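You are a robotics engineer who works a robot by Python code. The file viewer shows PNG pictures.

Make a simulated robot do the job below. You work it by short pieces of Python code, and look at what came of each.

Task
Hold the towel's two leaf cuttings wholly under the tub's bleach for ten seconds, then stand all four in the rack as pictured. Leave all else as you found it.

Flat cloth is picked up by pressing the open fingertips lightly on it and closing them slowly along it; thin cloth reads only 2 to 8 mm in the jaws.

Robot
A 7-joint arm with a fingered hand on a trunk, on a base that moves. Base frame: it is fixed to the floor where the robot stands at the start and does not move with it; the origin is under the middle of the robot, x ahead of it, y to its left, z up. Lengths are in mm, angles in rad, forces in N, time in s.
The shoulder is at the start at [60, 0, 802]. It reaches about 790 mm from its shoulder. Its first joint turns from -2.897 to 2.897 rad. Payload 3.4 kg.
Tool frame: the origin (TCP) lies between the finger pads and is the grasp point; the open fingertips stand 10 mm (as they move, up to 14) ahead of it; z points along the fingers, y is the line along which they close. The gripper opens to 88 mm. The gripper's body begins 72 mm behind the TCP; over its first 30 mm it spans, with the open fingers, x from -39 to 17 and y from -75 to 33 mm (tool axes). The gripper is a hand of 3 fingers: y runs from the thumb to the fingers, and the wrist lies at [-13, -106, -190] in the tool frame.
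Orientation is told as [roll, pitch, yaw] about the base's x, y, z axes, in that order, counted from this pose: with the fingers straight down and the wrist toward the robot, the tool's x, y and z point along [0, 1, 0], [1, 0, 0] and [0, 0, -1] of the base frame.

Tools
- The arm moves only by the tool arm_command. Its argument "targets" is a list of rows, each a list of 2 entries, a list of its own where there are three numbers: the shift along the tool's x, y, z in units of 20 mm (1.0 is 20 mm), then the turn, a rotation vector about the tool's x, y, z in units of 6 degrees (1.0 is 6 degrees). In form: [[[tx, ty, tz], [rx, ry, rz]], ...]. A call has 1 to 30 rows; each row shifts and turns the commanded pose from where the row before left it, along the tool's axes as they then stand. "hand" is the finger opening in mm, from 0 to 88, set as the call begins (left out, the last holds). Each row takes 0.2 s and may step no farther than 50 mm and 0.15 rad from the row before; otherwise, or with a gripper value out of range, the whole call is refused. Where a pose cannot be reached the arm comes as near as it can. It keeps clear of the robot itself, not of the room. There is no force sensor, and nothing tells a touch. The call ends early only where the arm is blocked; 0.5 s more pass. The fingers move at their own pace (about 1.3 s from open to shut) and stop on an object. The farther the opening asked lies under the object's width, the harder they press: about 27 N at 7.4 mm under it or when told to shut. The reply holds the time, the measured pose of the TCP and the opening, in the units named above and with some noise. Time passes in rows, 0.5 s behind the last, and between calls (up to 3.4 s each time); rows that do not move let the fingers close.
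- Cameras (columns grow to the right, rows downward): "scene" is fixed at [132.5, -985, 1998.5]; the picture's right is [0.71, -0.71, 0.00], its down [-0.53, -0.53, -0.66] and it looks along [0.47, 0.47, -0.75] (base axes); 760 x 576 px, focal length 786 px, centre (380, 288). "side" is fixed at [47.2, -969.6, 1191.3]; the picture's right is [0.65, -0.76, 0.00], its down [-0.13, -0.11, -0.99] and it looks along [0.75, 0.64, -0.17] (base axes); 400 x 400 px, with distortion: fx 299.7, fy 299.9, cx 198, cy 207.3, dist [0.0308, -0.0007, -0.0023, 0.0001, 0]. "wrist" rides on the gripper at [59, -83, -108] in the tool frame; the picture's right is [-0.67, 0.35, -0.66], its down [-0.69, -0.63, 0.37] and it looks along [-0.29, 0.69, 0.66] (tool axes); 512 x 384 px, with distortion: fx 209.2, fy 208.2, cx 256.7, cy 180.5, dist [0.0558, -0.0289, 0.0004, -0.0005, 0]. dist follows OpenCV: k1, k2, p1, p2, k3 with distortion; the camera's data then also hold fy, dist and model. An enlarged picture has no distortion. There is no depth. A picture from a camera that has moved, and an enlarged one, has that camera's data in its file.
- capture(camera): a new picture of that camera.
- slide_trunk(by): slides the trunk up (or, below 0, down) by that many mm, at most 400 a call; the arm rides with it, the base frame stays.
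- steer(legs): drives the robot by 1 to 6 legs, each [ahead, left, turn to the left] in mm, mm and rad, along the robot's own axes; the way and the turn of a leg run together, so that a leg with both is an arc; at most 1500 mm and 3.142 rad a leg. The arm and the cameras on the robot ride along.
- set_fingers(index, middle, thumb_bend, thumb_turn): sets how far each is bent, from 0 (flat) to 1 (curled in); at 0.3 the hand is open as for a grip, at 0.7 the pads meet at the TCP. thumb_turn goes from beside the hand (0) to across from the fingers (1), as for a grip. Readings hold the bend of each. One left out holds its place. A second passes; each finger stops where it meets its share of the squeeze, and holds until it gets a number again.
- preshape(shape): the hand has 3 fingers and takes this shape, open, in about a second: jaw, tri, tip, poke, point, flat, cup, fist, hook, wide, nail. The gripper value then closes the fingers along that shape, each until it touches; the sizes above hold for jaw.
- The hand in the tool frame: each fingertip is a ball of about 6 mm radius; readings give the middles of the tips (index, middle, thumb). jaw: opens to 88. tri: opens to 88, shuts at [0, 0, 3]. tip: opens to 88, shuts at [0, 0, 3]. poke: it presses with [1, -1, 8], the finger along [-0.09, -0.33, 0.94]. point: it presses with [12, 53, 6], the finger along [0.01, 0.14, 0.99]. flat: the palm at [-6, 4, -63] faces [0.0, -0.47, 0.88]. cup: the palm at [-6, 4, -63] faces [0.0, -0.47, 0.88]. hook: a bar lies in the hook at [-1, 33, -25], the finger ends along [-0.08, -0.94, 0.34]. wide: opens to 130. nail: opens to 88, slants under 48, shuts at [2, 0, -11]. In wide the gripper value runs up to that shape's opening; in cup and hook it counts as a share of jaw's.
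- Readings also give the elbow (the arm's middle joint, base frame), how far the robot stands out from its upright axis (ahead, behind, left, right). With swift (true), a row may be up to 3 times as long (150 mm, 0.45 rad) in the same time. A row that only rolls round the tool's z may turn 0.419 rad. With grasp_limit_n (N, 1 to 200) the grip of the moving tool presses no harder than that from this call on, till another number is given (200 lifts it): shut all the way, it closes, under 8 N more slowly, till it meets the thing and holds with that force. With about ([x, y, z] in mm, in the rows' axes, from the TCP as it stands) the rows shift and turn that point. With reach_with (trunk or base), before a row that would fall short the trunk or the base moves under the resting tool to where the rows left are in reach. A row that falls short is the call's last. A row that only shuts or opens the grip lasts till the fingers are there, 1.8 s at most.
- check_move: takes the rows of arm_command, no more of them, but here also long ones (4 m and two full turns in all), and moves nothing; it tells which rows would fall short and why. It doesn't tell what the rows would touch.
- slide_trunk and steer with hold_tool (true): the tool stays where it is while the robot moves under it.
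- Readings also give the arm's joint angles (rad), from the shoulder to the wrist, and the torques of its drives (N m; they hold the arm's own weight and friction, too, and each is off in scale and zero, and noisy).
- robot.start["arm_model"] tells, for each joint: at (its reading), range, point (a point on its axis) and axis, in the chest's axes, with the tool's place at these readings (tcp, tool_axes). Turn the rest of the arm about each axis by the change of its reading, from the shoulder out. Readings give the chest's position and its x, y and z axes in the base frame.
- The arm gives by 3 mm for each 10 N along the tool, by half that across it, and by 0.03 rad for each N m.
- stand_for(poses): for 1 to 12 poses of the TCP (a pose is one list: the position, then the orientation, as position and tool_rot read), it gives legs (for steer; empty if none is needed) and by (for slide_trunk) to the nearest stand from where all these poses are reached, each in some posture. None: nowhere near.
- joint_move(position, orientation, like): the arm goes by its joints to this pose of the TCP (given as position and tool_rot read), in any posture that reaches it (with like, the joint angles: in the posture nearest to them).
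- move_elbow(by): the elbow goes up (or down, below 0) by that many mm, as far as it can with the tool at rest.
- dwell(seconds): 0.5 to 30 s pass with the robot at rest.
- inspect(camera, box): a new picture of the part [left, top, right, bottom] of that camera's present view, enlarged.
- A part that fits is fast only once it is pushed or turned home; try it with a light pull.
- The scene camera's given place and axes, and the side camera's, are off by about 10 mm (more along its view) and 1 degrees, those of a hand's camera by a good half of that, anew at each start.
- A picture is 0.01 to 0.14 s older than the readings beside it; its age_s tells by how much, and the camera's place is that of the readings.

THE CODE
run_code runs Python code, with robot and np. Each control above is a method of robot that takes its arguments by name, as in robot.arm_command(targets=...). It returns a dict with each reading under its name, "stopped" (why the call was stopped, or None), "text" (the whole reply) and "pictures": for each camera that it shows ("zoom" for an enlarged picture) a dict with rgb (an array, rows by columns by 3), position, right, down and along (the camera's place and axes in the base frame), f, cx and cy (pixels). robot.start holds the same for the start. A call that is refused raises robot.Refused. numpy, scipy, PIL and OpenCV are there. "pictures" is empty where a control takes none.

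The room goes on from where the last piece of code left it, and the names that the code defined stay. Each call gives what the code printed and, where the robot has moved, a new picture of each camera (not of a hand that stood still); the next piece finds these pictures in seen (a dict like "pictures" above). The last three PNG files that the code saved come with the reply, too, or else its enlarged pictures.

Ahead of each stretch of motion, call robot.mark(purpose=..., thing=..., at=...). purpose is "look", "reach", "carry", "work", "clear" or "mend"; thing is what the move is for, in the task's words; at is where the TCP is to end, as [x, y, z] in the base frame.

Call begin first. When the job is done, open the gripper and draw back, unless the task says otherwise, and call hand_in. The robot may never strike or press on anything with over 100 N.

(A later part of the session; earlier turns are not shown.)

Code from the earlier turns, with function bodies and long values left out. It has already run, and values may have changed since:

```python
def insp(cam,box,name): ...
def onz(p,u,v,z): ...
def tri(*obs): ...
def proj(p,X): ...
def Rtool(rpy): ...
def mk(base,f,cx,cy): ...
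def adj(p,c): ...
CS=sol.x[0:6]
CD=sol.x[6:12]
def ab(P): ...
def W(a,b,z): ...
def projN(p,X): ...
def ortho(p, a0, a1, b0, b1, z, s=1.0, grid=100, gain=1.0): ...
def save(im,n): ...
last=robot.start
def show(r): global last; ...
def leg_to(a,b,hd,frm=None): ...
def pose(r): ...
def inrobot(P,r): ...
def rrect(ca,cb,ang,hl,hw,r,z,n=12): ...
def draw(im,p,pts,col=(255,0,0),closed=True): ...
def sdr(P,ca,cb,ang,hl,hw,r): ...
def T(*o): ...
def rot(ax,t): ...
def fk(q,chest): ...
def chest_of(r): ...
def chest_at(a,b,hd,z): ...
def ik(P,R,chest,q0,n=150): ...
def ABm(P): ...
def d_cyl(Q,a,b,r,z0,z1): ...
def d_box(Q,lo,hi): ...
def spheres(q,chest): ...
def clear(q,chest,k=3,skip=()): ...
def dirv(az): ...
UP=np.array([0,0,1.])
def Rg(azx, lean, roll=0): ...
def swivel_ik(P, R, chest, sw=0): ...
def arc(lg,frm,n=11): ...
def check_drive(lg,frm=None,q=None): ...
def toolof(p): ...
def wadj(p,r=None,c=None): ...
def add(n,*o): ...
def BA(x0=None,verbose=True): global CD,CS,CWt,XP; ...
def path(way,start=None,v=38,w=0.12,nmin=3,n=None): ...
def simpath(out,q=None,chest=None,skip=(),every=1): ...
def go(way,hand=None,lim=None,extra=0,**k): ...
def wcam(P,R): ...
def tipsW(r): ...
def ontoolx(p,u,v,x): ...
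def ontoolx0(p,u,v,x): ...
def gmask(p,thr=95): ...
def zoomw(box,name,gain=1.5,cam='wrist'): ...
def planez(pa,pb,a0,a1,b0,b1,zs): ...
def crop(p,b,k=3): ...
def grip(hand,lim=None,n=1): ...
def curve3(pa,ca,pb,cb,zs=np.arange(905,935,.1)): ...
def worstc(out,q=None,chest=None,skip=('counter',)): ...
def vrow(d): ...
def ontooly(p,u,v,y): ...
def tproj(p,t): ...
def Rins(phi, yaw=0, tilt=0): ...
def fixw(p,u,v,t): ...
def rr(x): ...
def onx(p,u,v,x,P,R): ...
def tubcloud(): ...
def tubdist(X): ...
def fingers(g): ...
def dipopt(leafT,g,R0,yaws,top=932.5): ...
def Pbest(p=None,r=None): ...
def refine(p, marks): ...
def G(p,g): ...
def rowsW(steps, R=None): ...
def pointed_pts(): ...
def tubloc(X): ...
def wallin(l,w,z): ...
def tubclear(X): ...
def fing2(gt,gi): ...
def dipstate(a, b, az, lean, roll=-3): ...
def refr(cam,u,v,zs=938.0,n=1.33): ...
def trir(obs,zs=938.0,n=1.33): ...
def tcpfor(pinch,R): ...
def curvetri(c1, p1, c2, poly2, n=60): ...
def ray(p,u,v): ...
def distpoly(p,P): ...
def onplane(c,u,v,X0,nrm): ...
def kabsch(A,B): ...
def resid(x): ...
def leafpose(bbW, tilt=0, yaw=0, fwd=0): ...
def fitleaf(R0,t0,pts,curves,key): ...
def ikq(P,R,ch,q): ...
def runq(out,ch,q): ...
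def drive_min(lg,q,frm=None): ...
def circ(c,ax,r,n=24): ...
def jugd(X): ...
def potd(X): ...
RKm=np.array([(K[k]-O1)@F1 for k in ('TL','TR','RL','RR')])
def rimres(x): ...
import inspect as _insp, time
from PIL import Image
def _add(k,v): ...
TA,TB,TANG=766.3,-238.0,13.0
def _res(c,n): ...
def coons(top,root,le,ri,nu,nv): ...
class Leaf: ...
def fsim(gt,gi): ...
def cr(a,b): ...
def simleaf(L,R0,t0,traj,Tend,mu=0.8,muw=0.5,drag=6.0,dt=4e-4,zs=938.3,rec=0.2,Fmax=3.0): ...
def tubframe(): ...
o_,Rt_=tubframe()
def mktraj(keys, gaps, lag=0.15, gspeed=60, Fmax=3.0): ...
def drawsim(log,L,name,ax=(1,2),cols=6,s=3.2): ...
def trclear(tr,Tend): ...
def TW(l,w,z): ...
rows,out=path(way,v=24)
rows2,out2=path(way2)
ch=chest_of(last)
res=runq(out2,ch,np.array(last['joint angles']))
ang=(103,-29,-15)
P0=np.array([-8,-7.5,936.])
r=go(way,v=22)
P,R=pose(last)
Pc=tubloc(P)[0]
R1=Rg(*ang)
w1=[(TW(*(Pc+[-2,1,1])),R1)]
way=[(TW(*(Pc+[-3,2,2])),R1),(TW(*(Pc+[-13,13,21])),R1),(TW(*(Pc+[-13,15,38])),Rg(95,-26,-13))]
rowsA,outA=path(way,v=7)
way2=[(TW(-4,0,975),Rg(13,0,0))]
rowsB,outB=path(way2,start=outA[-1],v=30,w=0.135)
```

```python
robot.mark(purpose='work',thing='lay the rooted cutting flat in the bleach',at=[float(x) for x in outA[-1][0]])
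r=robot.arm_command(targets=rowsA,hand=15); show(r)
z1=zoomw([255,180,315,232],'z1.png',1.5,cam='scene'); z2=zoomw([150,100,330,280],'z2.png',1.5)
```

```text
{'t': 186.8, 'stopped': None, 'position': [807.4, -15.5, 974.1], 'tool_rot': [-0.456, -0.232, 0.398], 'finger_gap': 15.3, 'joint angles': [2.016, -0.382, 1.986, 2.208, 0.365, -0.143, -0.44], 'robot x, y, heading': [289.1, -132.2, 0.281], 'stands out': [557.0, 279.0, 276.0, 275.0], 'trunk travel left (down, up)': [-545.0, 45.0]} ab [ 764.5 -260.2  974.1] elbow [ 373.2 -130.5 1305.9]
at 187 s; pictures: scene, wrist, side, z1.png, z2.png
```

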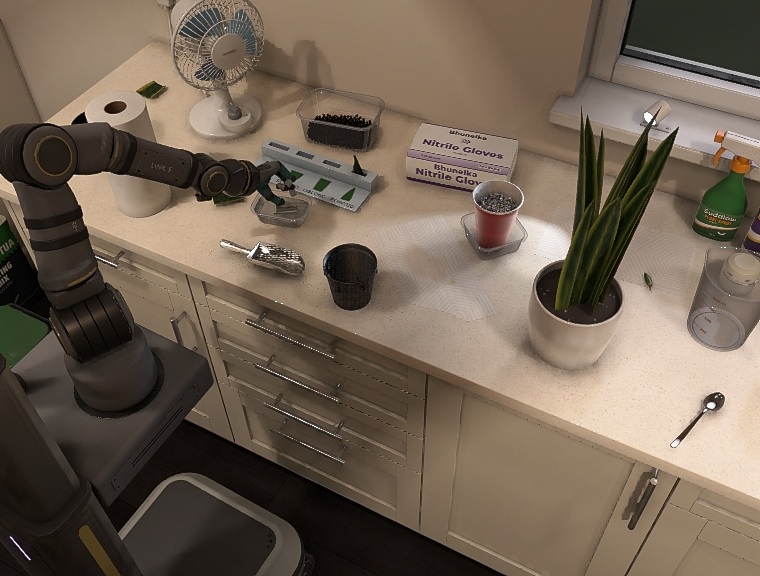

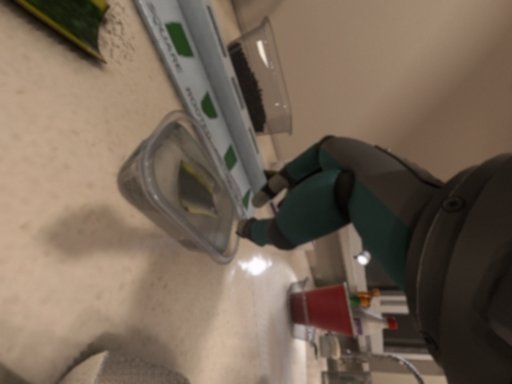

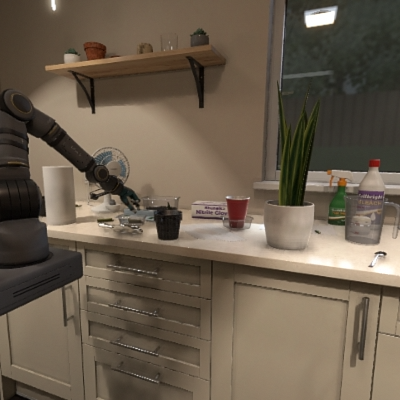

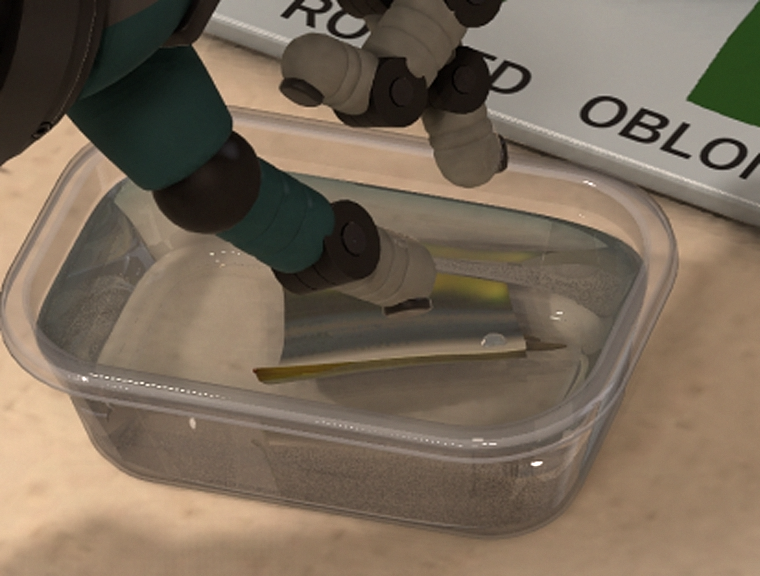

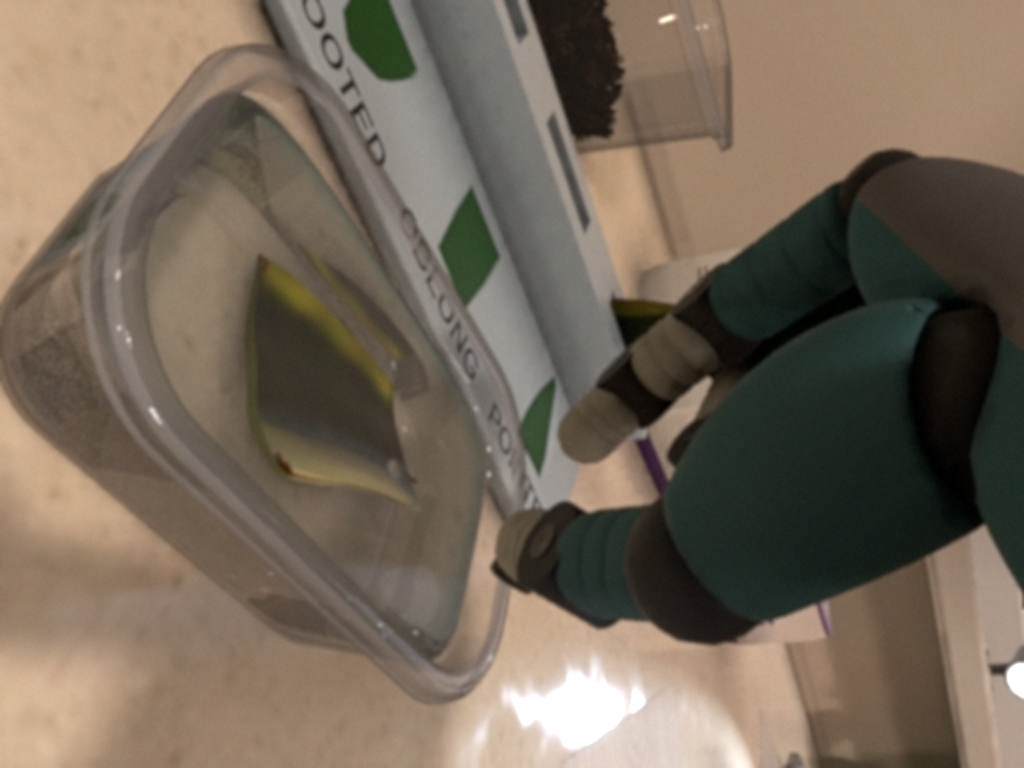

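```python
way2=[(TW(-8,0,972),Rg(13,0,0))]
rowsB,outB=path(way2,v=30,w=0.135)
print(len(rowsB),worstc(outB,skip=('counter','tub')))
robot.mark(purpose='reach',thing='rooted cutting afloat in the bleach',at=[float(x) for x in way2[-1][0]])
r=go(way2,hand=5,v=30,w=0.135)
z1=zoomw([255,180,315,232],'z1.png',1.5,cam='scene'); z2=zoomw([150,100,330,280],'z2.png',1.5)
```

```text
12 ((52, 'scoop', 22), np.float64(0.1), array([ 2.1, -1.3,  1.5,  1.6,  0.8,  1.2,  0.9]))
{'t': 189.9, 'stopped': None, 'position': [806.4, -0.1, 971.6], 'tool_rot': [-0.006, 0.003, -1.032], 'finger_gap': 5.7, 'joint angles': [2.061, -1.222, 1.59, 1.595, 0.721, 1.124, 0.927], 'robot x, y, heading': [289.1, -132.2, 0.281], 'stands out': [581.0, 279.0, 276.0, 275.0], 'trunk travel left (down, up)': [-545.0, 45.0]} ab [ 768.2 -245.3  971.6] elbow [ 447.5  -14.3 1158.8]
miss [ 0.1  0.5 -0.4] [-0.   0.4  0.2] tips [[1.4, 7.5, 3.1], [-7.2, -4.0, -40.4], [-0.5, -9.0, 2.6]] [0.68, 0.93, 0.67, 1.0]
at 190 s; pictures: scene, wrist, side, z1.png, z2.png
```

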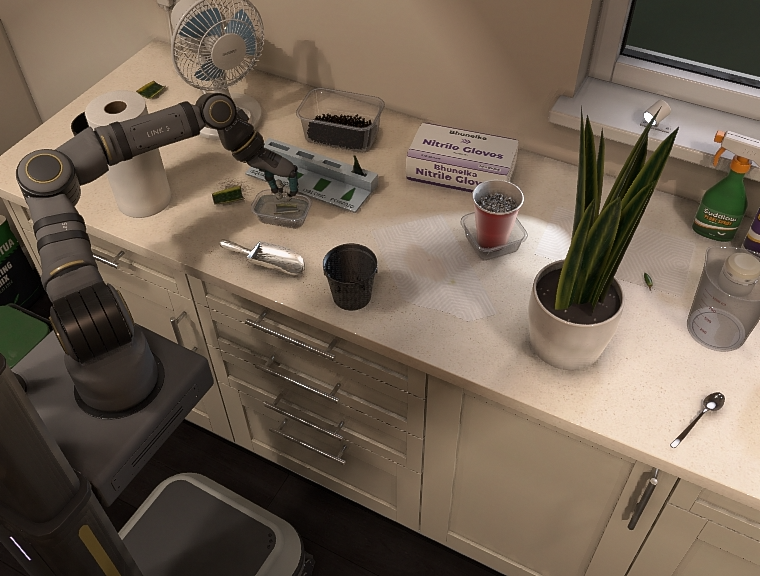

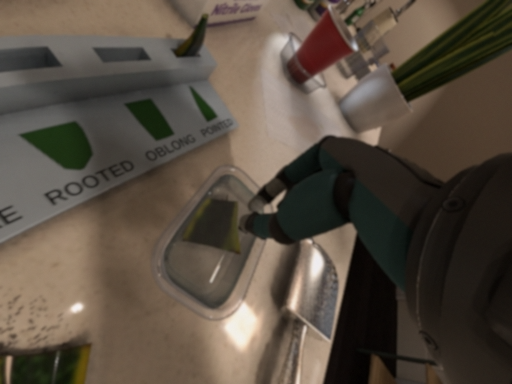

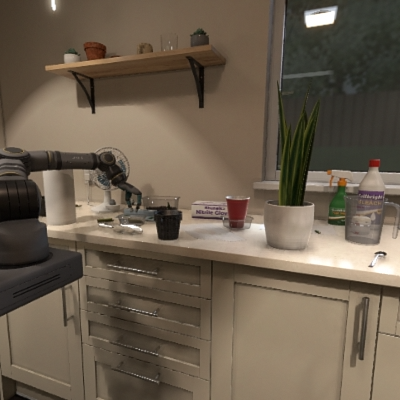

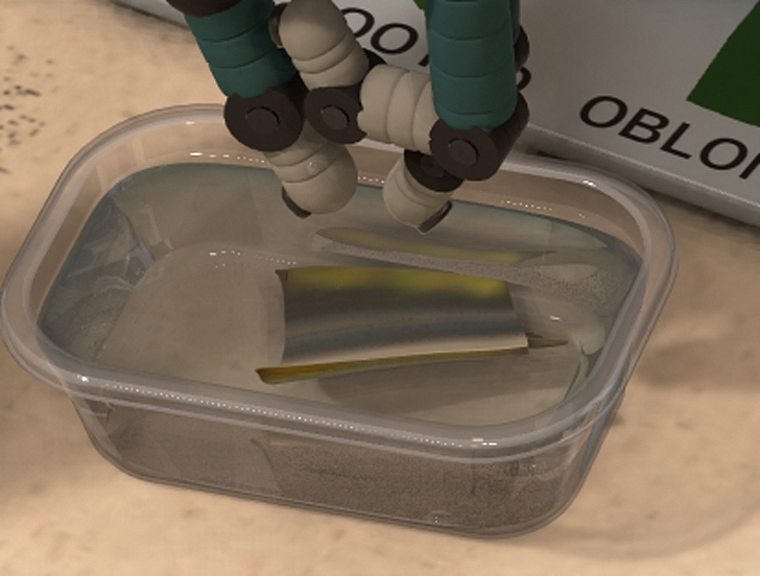

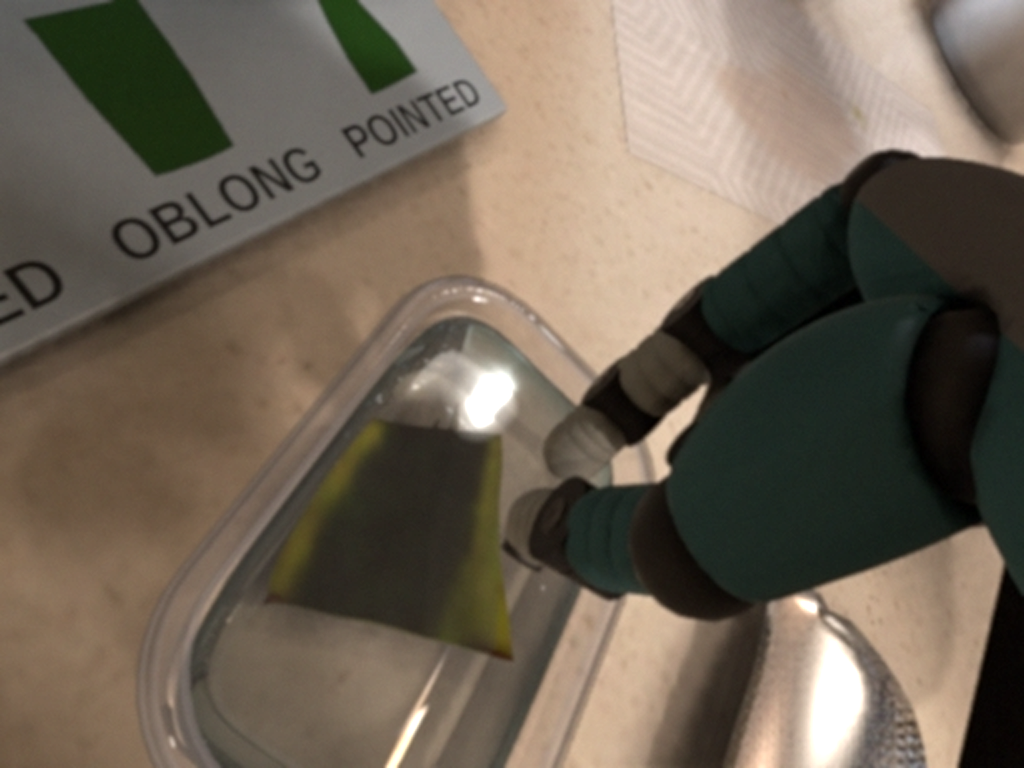

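```python
cs=adj(z1,CS); cw=wadj(z2)
print({k:np.round(ab(v),1).tolist() if np.abs(ab(v)[0]-880)<100 else np.round(v,1).tolist() for k,v in XP.items()})
print(proj(cw,XP['rkFR']))
obsS={'TL':(277,271),'TR':(256,371),'RR':(527,349),'RL':(508,275)}
obsW={'TL':(268,598),'TR':(513,658),'RR':(500,436),'RL':(372,421)}
for k in obsS:
    print(k,trir([(cs,*obsS[k]),(cw,*obsW[k])],zs=938.3), T((cs,*obsS[k]),(cw,*obsW[k])))
im=G(z1,1.5)
tw=tipsW(last); print(tw)
```

```text
{'h1L': [624.0, -78.0, 805.6], 'h1R': [686.6, -267.0, 805.6], 'h2L': [623.7, -79.0, 659.8], 'h2R': [686.1, -266.7, 659.8], 'h3L': [623.9, -79.0, 513.1], 'h3R': [686.5, -267.2, 513.1], 'h4L': [624.6, -78.3, 408.7], 'h4R': [686.3, -266.8, 408.7], 'vT': [560.6, 123.7, 695.8], 'vB': [560.2, 123.5, 528.3], 'h0R': [526.4, 233.6, 804.8], 'v2T': [871.9, -838.1, 840.4], 'v2B': [871.9, -839.4, 672.5], 'spoon': [898.2, -835.7, 914.3], 'rpc': [1024.6, -776.7, 927.2], 'sprt': [945.5, -933.6, 915.6], 'rkFL': [841.9, -94.7, 917.3], 'rkTL': [910.8, -94.2, 942.9], 'rkBL': [941.6, -94.1, 942.9], 'rkBR': [944.0, -362.4, 942.8], 'ob1': [738.8, 159.3, 921.1], 'ob2': [800.4, -111.6, 920.9], 'ob3': [779.3, 100.6, 919.5], 'sqc': [895.0, 559.1, 921.2], 'rkFR': [845.0, -362.7, 919.2], 'pSq1': [896.7, -114.1, 919.4], 'pSq2': [896.7, -143.6, 919.4], 'pRo1': [895.7, -178.7, 919.3], 'pRo2': [895.4, -209.4, 919.4], 'pOb1': [901.1, -248.2, 919.4], 'pOb2': [900.9, -274.1, 919.4], 'pPo': [906.6, -328.1, 919.5], 's1a': [921.0, -104.3, 942.9], 's1c': [932.3, -152.9, 943.0], 's4a': [923.2, -309.4, 942.9], 's4c': [932.7, -344.0, 943.0], 'g1': [1167.6, -35.2, 977.3], 'g2': [1266.1, -218.8, 975.6], 'g3': [1070.4, -83.7, 906.9], 'tw1': [909.6, -727.4, 910.1], 'smudge': [915.2, -355.8, 910.1], 's2a': [919.6, -175.7, 944.0], 's2c': [934.1, -214.7, 942.8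], 's2b': [934.2, -175.1, 943.2], 's2d': [920.4, -214.8, 942.9], 's3a': [921.4, -240.9, 942.9], 's3c': [933.0, -281.1, 943.5], 's3b': [933.1, -240.6, 942.7], 's3d': [921.8, -281.1, 942.5], 's4b': [932.4, -310.2, 942.7], 's4d': [923.1, -343.7, 942.6]}
[504.2 107.2]
TL (array([ 781.3, -213.3,  918.2]), [0.5, 0.5]) (array([ 781.7, -212.6,  925.5]), [0.3, 0.3])
TR (array([ 743.3, -235.4,  944. ]), [0.5, 0.5]) (array([ 743.2, -235.5,  941.9]), [0.5, 0.5])
RR (array([ 775.8, -271.5,  934. ]), [0.3, 0.3]) (array([ 775.8, -271.4,  935.6]), [0.2, 0.2])
RL (array([ 796.4, -252.8,  922.6]), [0.7, 0.7]) (array([ 796.5, -252.5,  928.3]), [0.9, 0.9])
[[ 811.4   -5.8  968.5]
 [ 798.4   -0.3 1012.1]
 [ 801.3    7.4  969. ]]
at 190 s; pictures: none, as the robot has not moved
```

```python
z1b=zoomw([268,194,304,222],'z1.png',1.6,cam='scene'); z2b=zoomw([175,180,265,270],'z2.png',1.6); z3b=zoomw([115,208,150,235],'z3.png',1.6,cam='side')
Xc=np.array([W(*trir([(cs,*obsS[k]),(cw,*obsW[k])],zs=938.3)[0]) for k in ('TL','TR','RL','RR')])
print(np.round(tubloc(Xc),1))
res=kabsch(RKm,Xc); print(res)
```

```text
[[ 20.7 -20.2 918.2]
 [  7.7  21.8 944. ]
 [-21.2 -26.  922.6]
 [-34.8  -1.7 934. ]]
(array([[ 0.7,  0.6,  0.2],
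       [-0.7,  0.7,  0.3],
       [ 0. , -0.4,  0.9]]), array([795.1,  15.2, 918.6]))
at 190 s; pictures: z1.png, z2.png, z3.png
```

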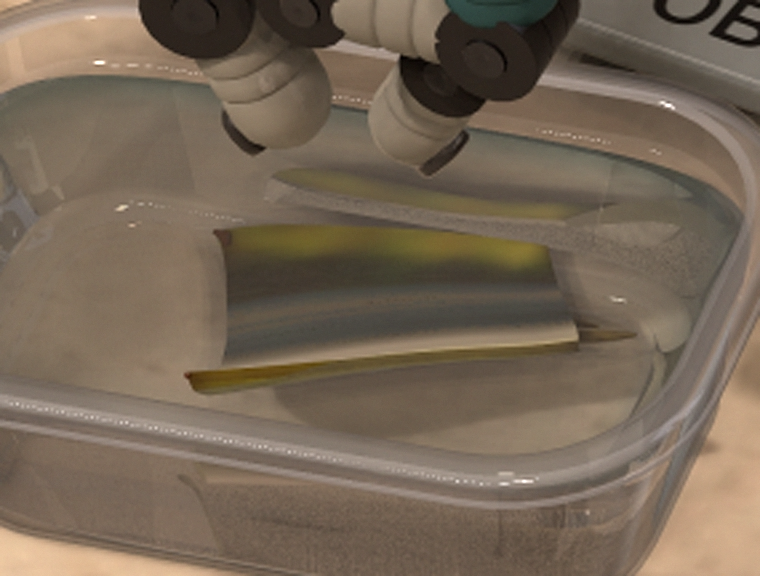

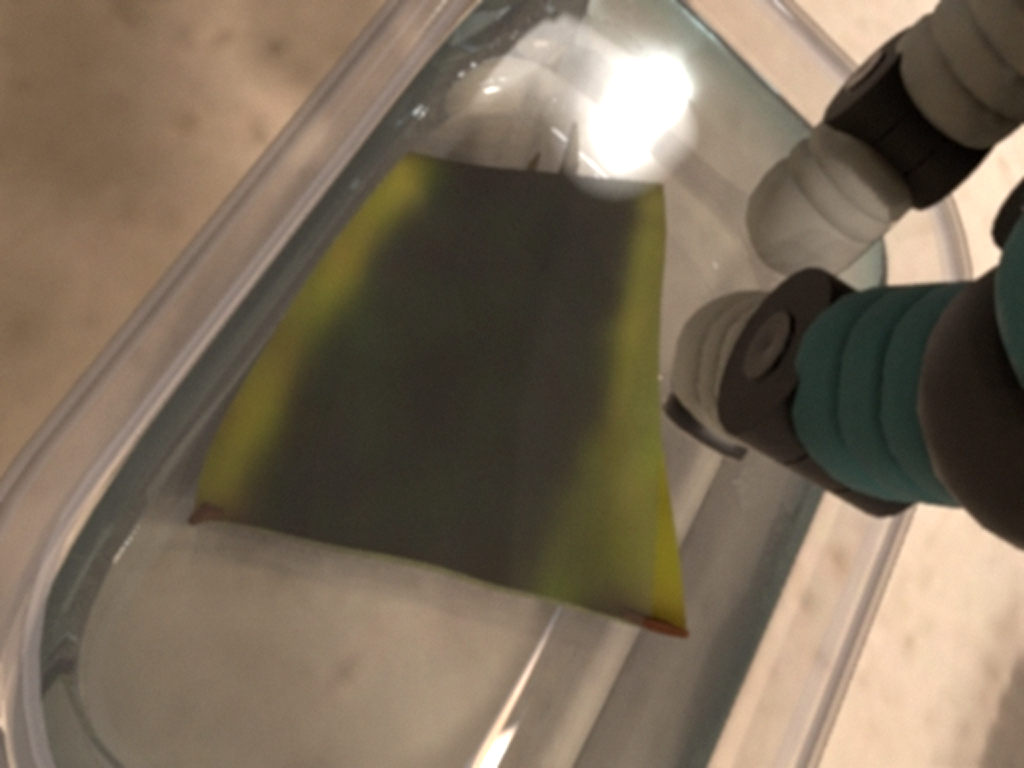

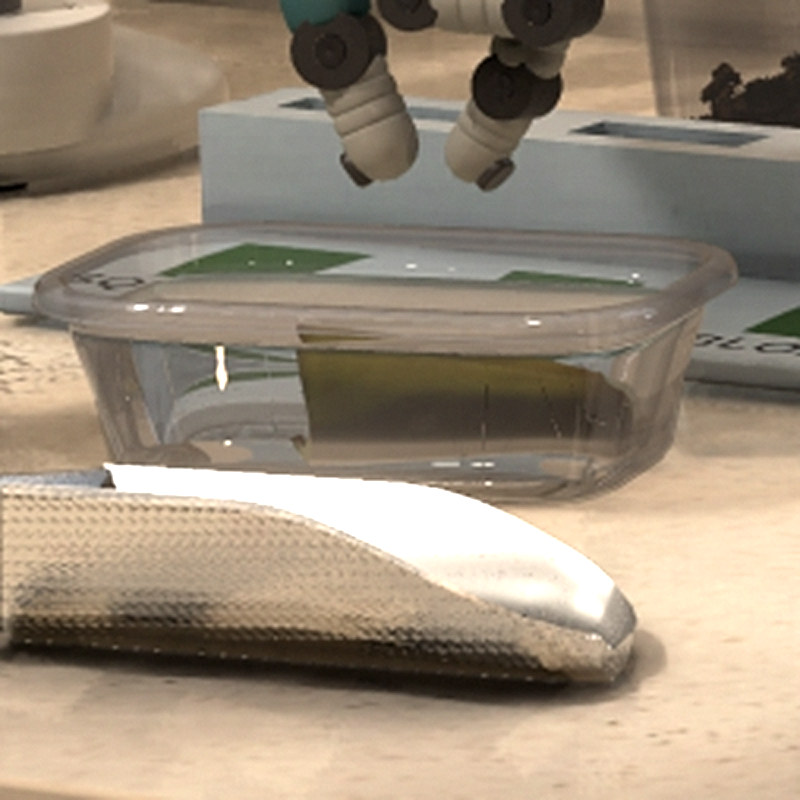

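```python
RL0,tL0=res
print(np.round(RKm@RL0.T+tL0-Xc,1))
Rl_t=Rt_.T@RL0; tl_t=Rt_.T@(tL0-o_)
print(np.round(Rl_t,2),np.round(tl_t,1))
for l in (12,20,29):
    for w in (-8,-3,2): print(l,w,np.round(Rl_t@np.array([l,w,10.5+l*0.04])+tl_t,1),end=' | ')
    print()
print('axis az',TANG+90+np.degrees(np.arctan2(Rl_t[1,0],Rl_t[0,0])))
# tips seen by the scene camera against readings
im=G(z1b,1.6); cs2=adj(z1b,CS)
for X in tipsW(last): print(proj(cs2,X),proj(wadj(z2b),X),proj(adj(z3b,CD),X))
```

```text
[[-0.2  1.1  0.4]
 [-0.  -0.2 -0.5]
 [ 0.  -0.7 -1. ]
 [ 0.2 -0.2  1.1]]
[[-1.   0.3  0.1]
 [-0.3 -0.9 -0.4]
 [ 0.  -0.4  0.9]] [ 11.5   1.7 918.6]
12 -8 [ -0.7   1.3 932. ] | 12 -3 [  0.6  -3.2 930.1] | 12 2 [  2.   -7.6 928.2] | 
20 -8 [ -8.3  -1.2 932.5] | 20 -3 [ -7.   -5.6 930.6] | 20 2 [ -5.6 -10.1 928.7] | 
29 -8 [-16.8  -4.  933. ] | 29 -3 [-15.5  -8.4 931.1] | 29 2 [-14.2 -12.9 929.2] | 
axis az -59.83434839547391
[403.1 120.2] [785.1 238.3] [469. 155.]
[ 255. -122.] [1186.8  264. ] [383.7 -84. ]
[271.4 105.2] [733.9 389.2] [376.1 150.3]
at 190 s; pictures: none, as the robot has not moved
```

```python
Rp=Rg(28,0,0); cx,cy=-6.8,-5.0
way=[(TW(cx,cy,946),Rp),(TW(cx,cy,936),Rp)]
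rowsA,outA=path(way,v=12)
rowsB,outB=path([(TW(cx,cy,927),Rp)],start=outA[-1],v=2.4)
print(len(rowsA),len(rowsB),worstc(outA+outB,skip=('counter','tub')))
f=fingers(5); print((tubclear(TW(cx,cy,927)+f[:,:3]@Rp.T)-f[:,3]).min())
robot.mark(purpose='work',thing='hold the rooted cutting under the bleach',at=[float(x) for x in TW(cx,cy,927)])
r=robot.arm_command(targets=rowsA+rowsB); show(r); print(tubloc(tipsW(r)))
z1=zoomw([268,194,304,222],'z1.png',1.6,cam='scene'); z2=zoomw([185,135,295,265],'z2.png',1.6); z3=zoomw([115,208,150,235],'z3.png',1.6,cam='side')
```

```text
5 5 ((57, 'scoop', 22), np.float64(0.0), array([ 2. , -1.2,  1.7,  1.7,  0.8,  0.8,  0.7]))
13.323943455048047
{'t': 192.1, 'stopped': None, 'position': [809.8, 2.3, 927.5], 'tool_rot': [0.007, -0.005, -0.78], 'finger_gap': 5.7, 'joint angles': [2.018, -1.176, 1.709, 1.754, 0.806, 0.822, 0.681], 'robot x, y, heading': [289.1, -132.2, 0.281], 'stands out': [568.0, 279.0, 280.0, 275.0], 'trunk travel left (down, up)': [-545.0, 45.0]} ab [ 772.2 -244.   927.5] elbow [ 438.4  -12.3 1165.2]
[[-14.1  -7.6 924.4]
 [ -5.    3.9 967.8]
 [  1.4  -1.6 924.9]]
at 192 s; pictures: scene, wrist, side, z1.png, z2.png, z3.png
```

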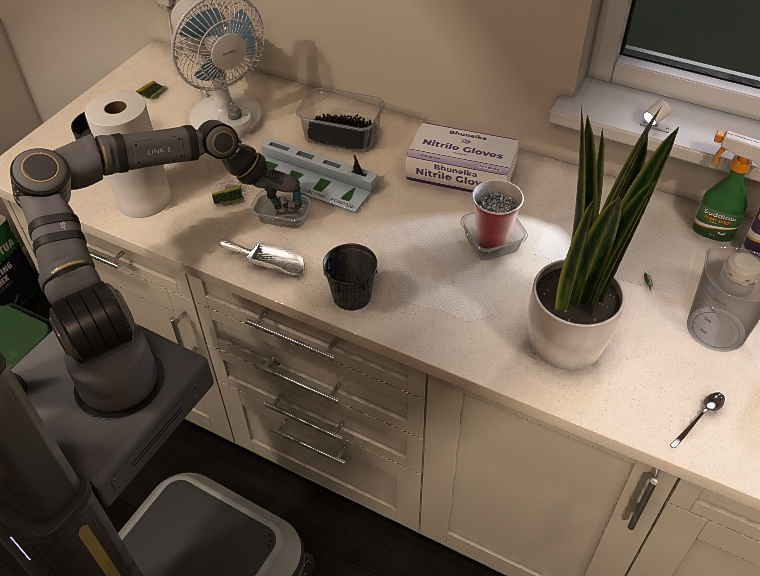

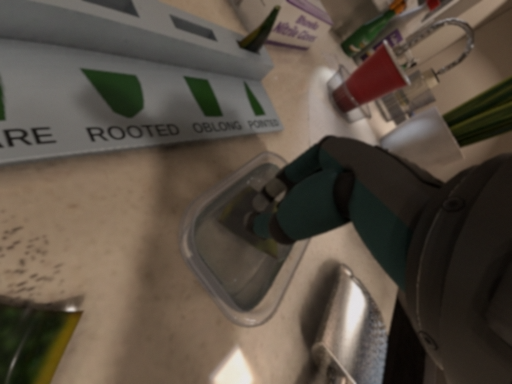

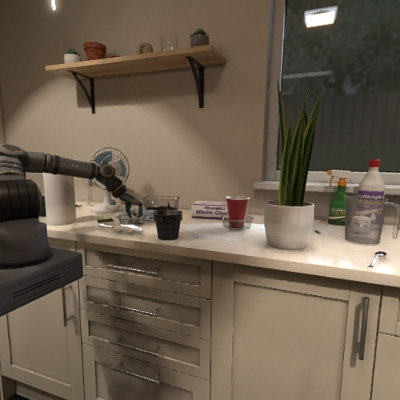

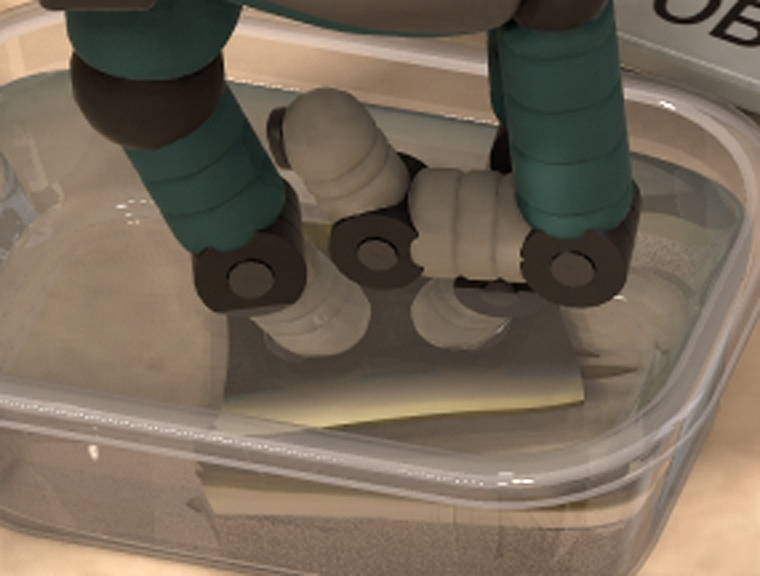

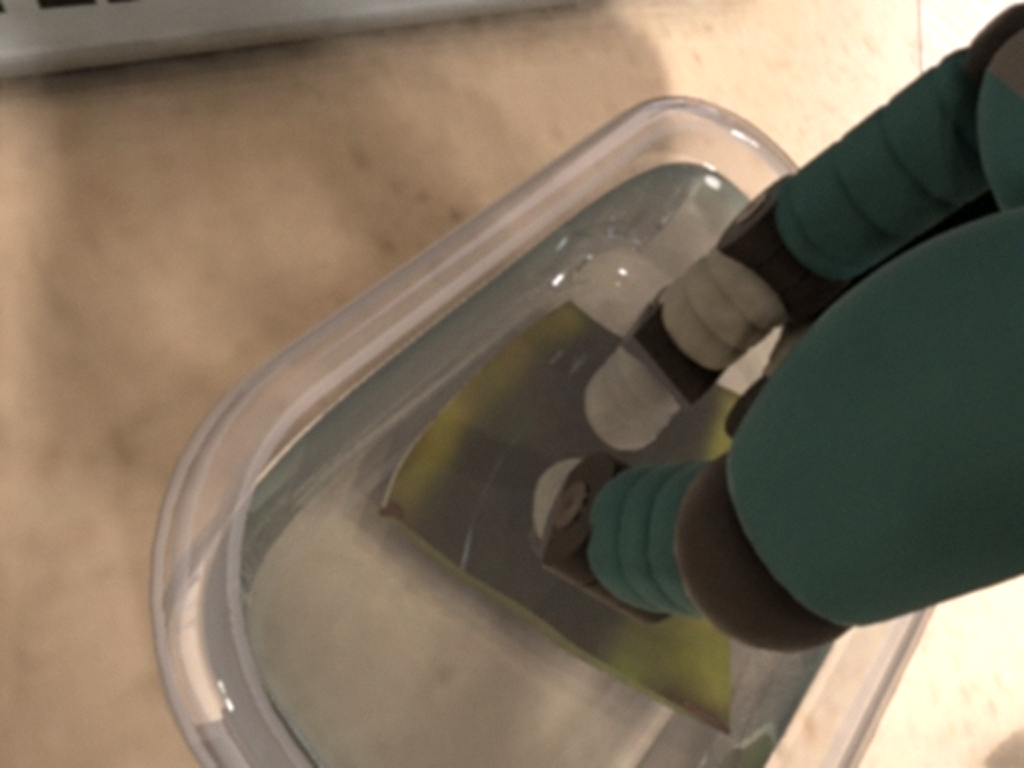

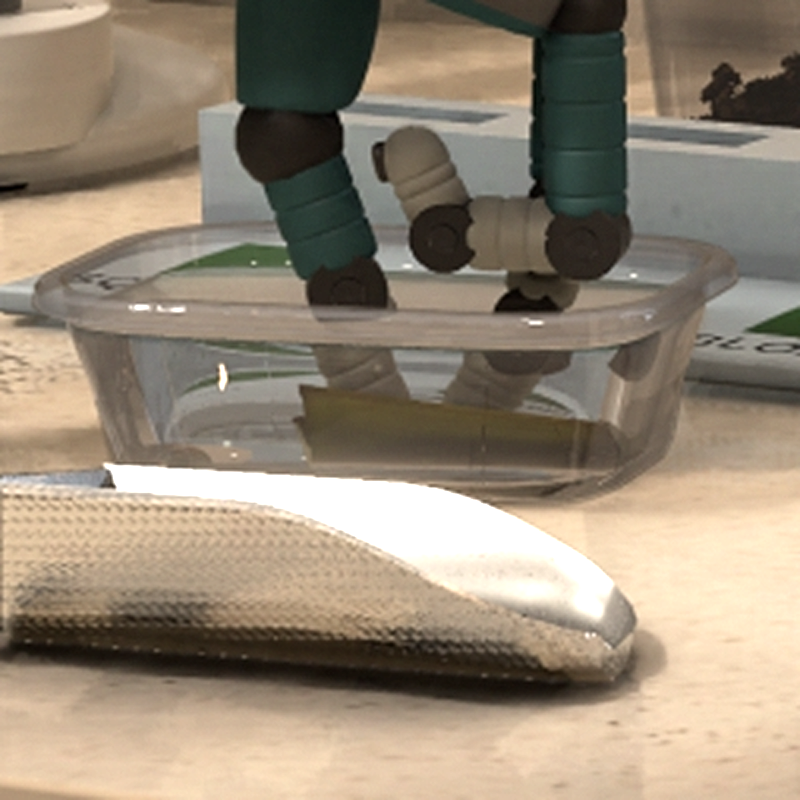

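```python
r=robot.dwell(seconds=11); show(r)
z1=zoomw([268,194,304,222],'z1.png',1.6,cam='scene'); z2=zoomw([185,135,295,265],'z2.png',1.6); z3=zoomw([115,208,150,235],'z3.png',1.6,cam='side')
```

```text
{'t': 203.1, 'stopped': None, 'position': [810.5, 1.5, 927.9], 'tool_rot': [0.007, -0.005, -0.78], 'finger_gap': 8.6, 'joint angles': [2.018, -1.176, 1.71, 1.754, 0.808, 0.822, 0.682], 'robot x, y, heading': [289.1, -132.2, 0.281], 'stands out': [568.0, 279.0, 280.0, 275.0], 'trunk travel left (down, up)': [-545.0, 45.0]} ab [ 772.6 -245.   927.9] elbow [ 438.4  -12.3 1165.2]
at 203 s; pictures: scene, wrist, side, z1.png, z2.png, z3.png
```

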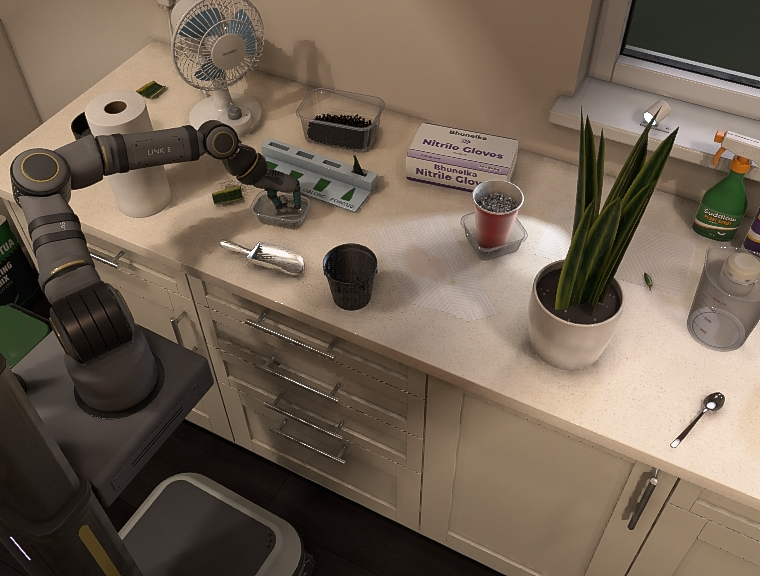

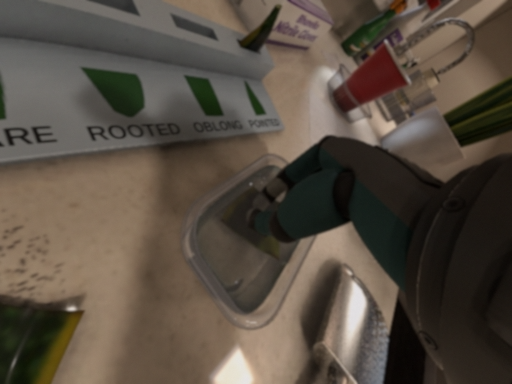

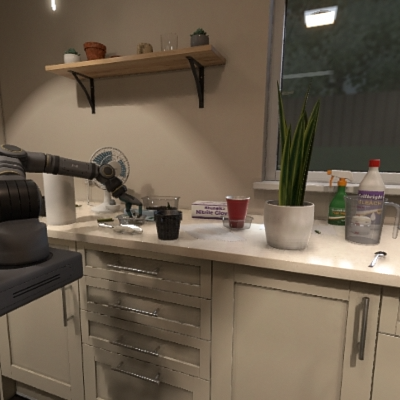

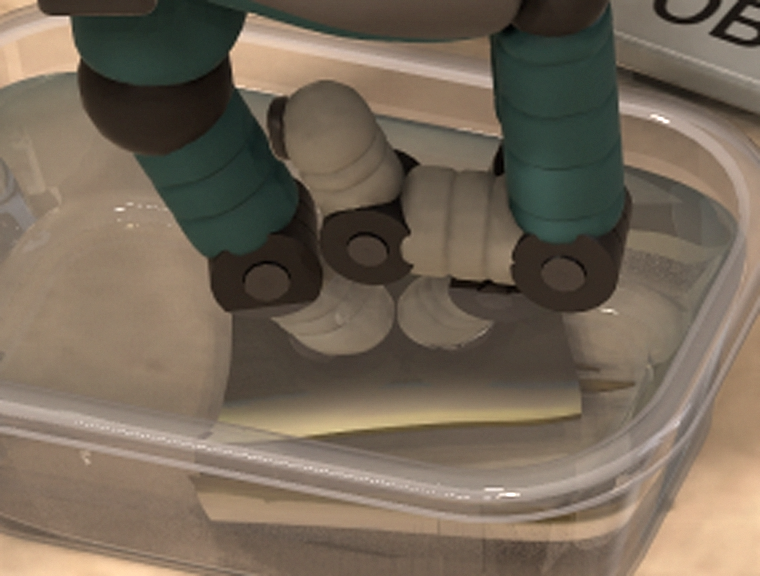

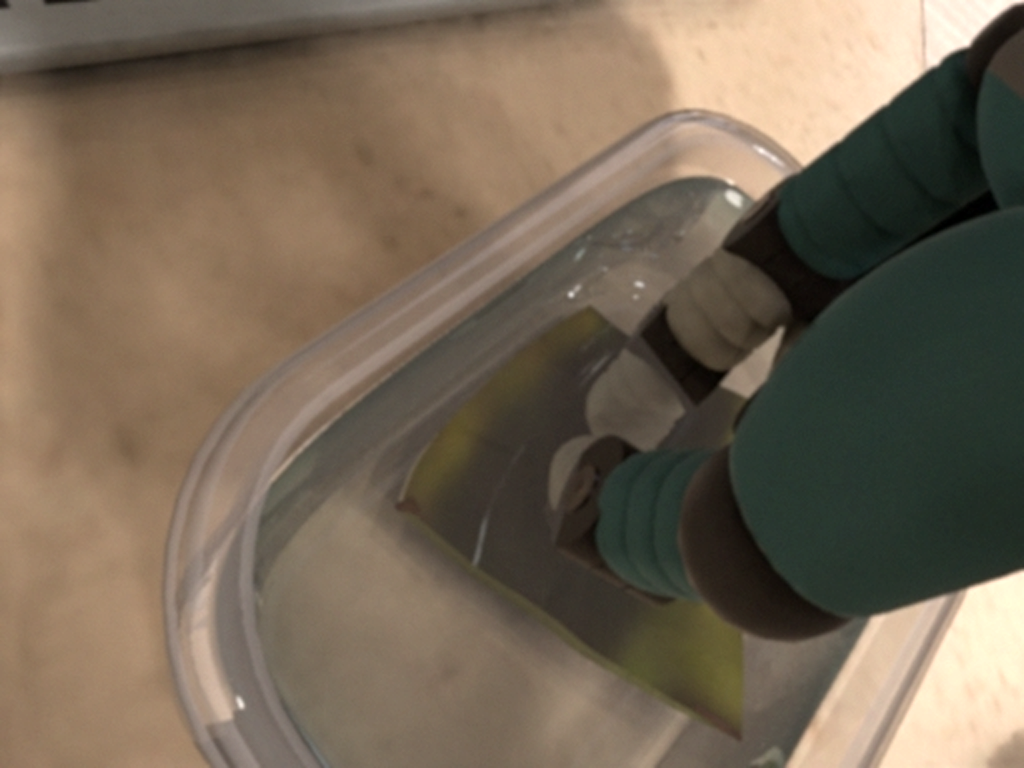

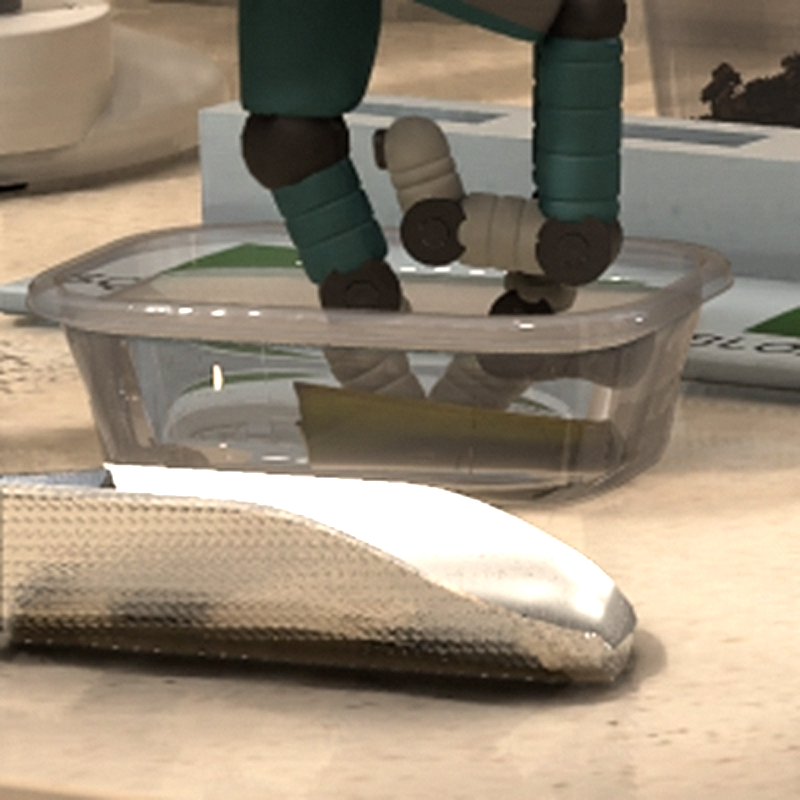

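```python
print(last['fingertips'],last['bend'])
cw=wadj(z2); cs=adj(z1,CS)
def underz(cam,u,v,z,zs=938.3):
    p,d=refr(cam,u,v,zs); return p+d*(z-p[2])/d[2]
try:
    print(refr(cw,398,507,938.3))
    for nm,cam,u,v,z in (('TL',cw,398,507,922.5),('RL',cw,590,307,921.5),('TR',cw,741,740,928.5),('RR',cs,581,415,923.5)):
        print(nm,tubloc(underz(cam,u,v,z)))
except Exception as e: print(e)
zt=robot.inspect(camera='scene',box=[248,182,318,235])['pictures']['zoom']; ct=adj(zt,CS)
im=G(zt,1.4)
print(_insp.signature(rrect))
```

```text
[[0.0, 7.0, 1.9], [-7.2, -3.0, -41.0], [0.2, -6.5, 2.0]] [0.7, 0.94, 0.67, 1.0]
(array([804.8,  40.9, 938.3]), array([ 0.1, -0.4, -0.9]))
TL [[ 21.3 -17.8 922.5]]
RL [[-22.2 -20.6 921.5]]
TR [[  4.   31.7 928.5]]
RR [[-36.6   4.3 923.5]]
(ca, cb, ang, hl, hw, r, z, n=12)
at 203 s; pictures: 404_zoom.png
```

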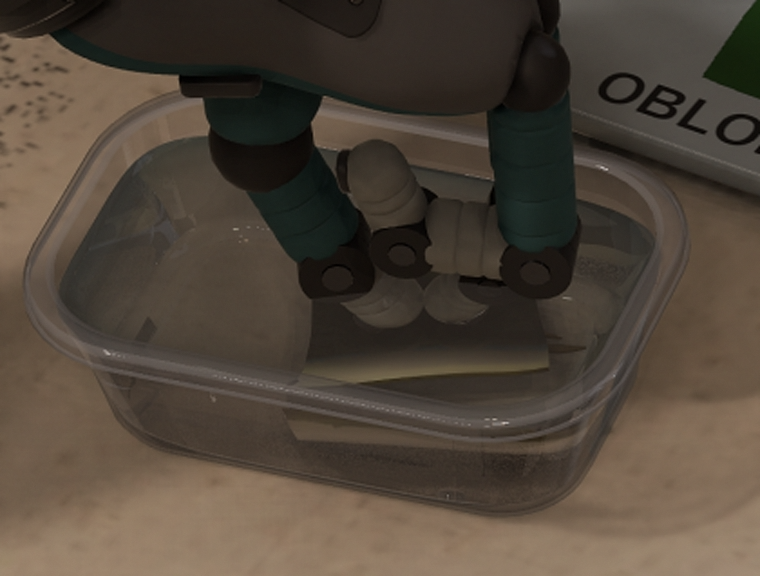

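```python
def tubshow(z,cam,ta,tb,tg,name='a1.png',gain=1.4):
    im=G(z,gain)
    draw(im,cam,rrect(ta,tb,tg,58.5,38.5,19,946),(255,0,0)); draw(im,cam,rrect(ta,tb,tg,53.5,33.5,14,946),(0,255,0))
    (im if hasattr(im,'save') else Image.fromarray(im)).save(name)
tubshow(zt,ct,764.8,-238.0,13.0)
tubshow(z2,cw,764.8,-238.0,13.0,'a2.png')
```

```text
at 203 s; pictures: a1.png, a2.png
```

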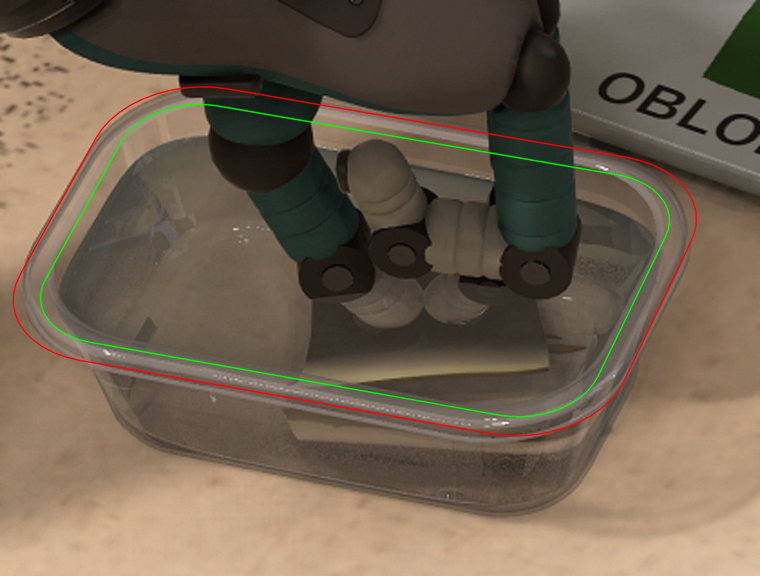

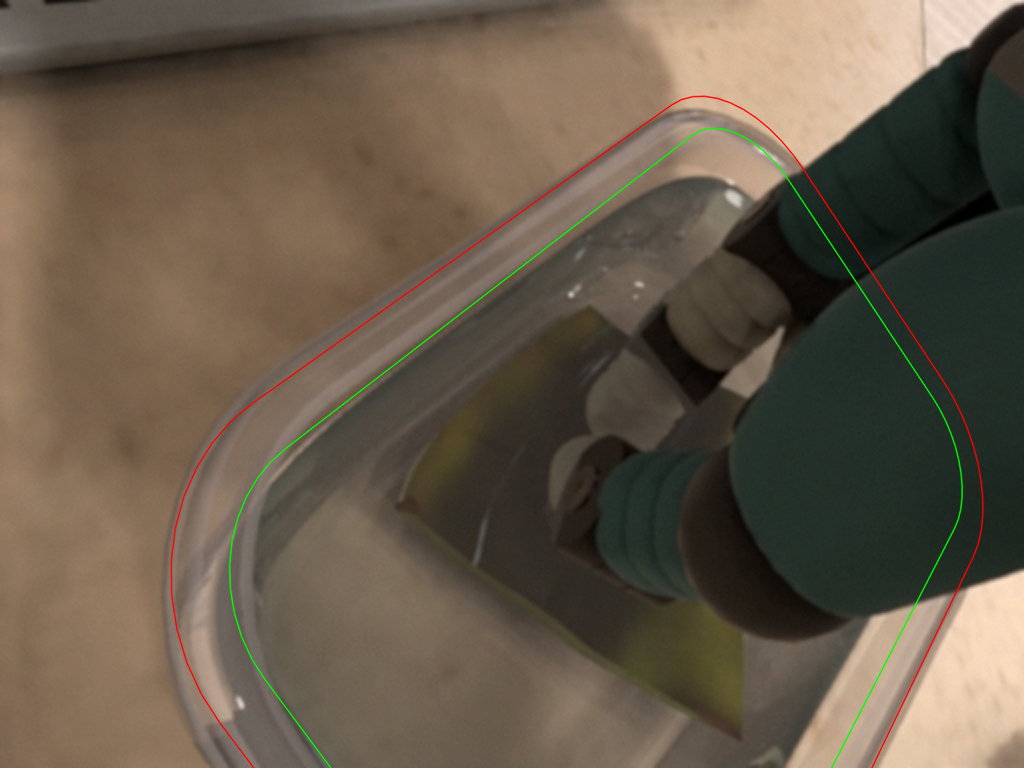

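```python
TA,TB,TANG=764.6,-237.5,11.5
o_,Rt_=tubframe()
P,R=pose(last)
robot.mark(purpose='reach',thing='rooted cutting afloat, to take it out',at=[float(x) for x in P+UP*30])
r=robot.arm_command(targets=rowsW([(0,0,4),(0,0,7),(0,0,9),(0,0,10)])); show(r)
z1=zoomw([268,194,304,222],'z1.png',1.6,cam='scene'); z2=zoomw([180,150,290,280],'z2.png',1.6); z3=zoomw([115,208,150,235],'z3.png',1.6,cam='side')
```

```text
{'t': 204.7, 'stopped': None, 'position': [810.1, 0.2, 956.1], 'tool_rot': [0.007, -0.005, -0.78], 'finger_gap': 7.5, 'joint angles': [2.005, -1.136, 1.655, 1.738, 0.768, 0.876, 0.67], 'robot x, y, heading': [289.1, -132.2, 0.281], 'stands out': [567.0, 279.0, 278.0, 275.0], 'trunk travel left (down, up)': [-545.0, 45.0]} ab [ 771.8 -246.1  956.1] elbow [ 436.7  -14.4 1177.3]
at 205 s; pictures: scene, wrist, side, z1.png, z2.png, z3.png
```

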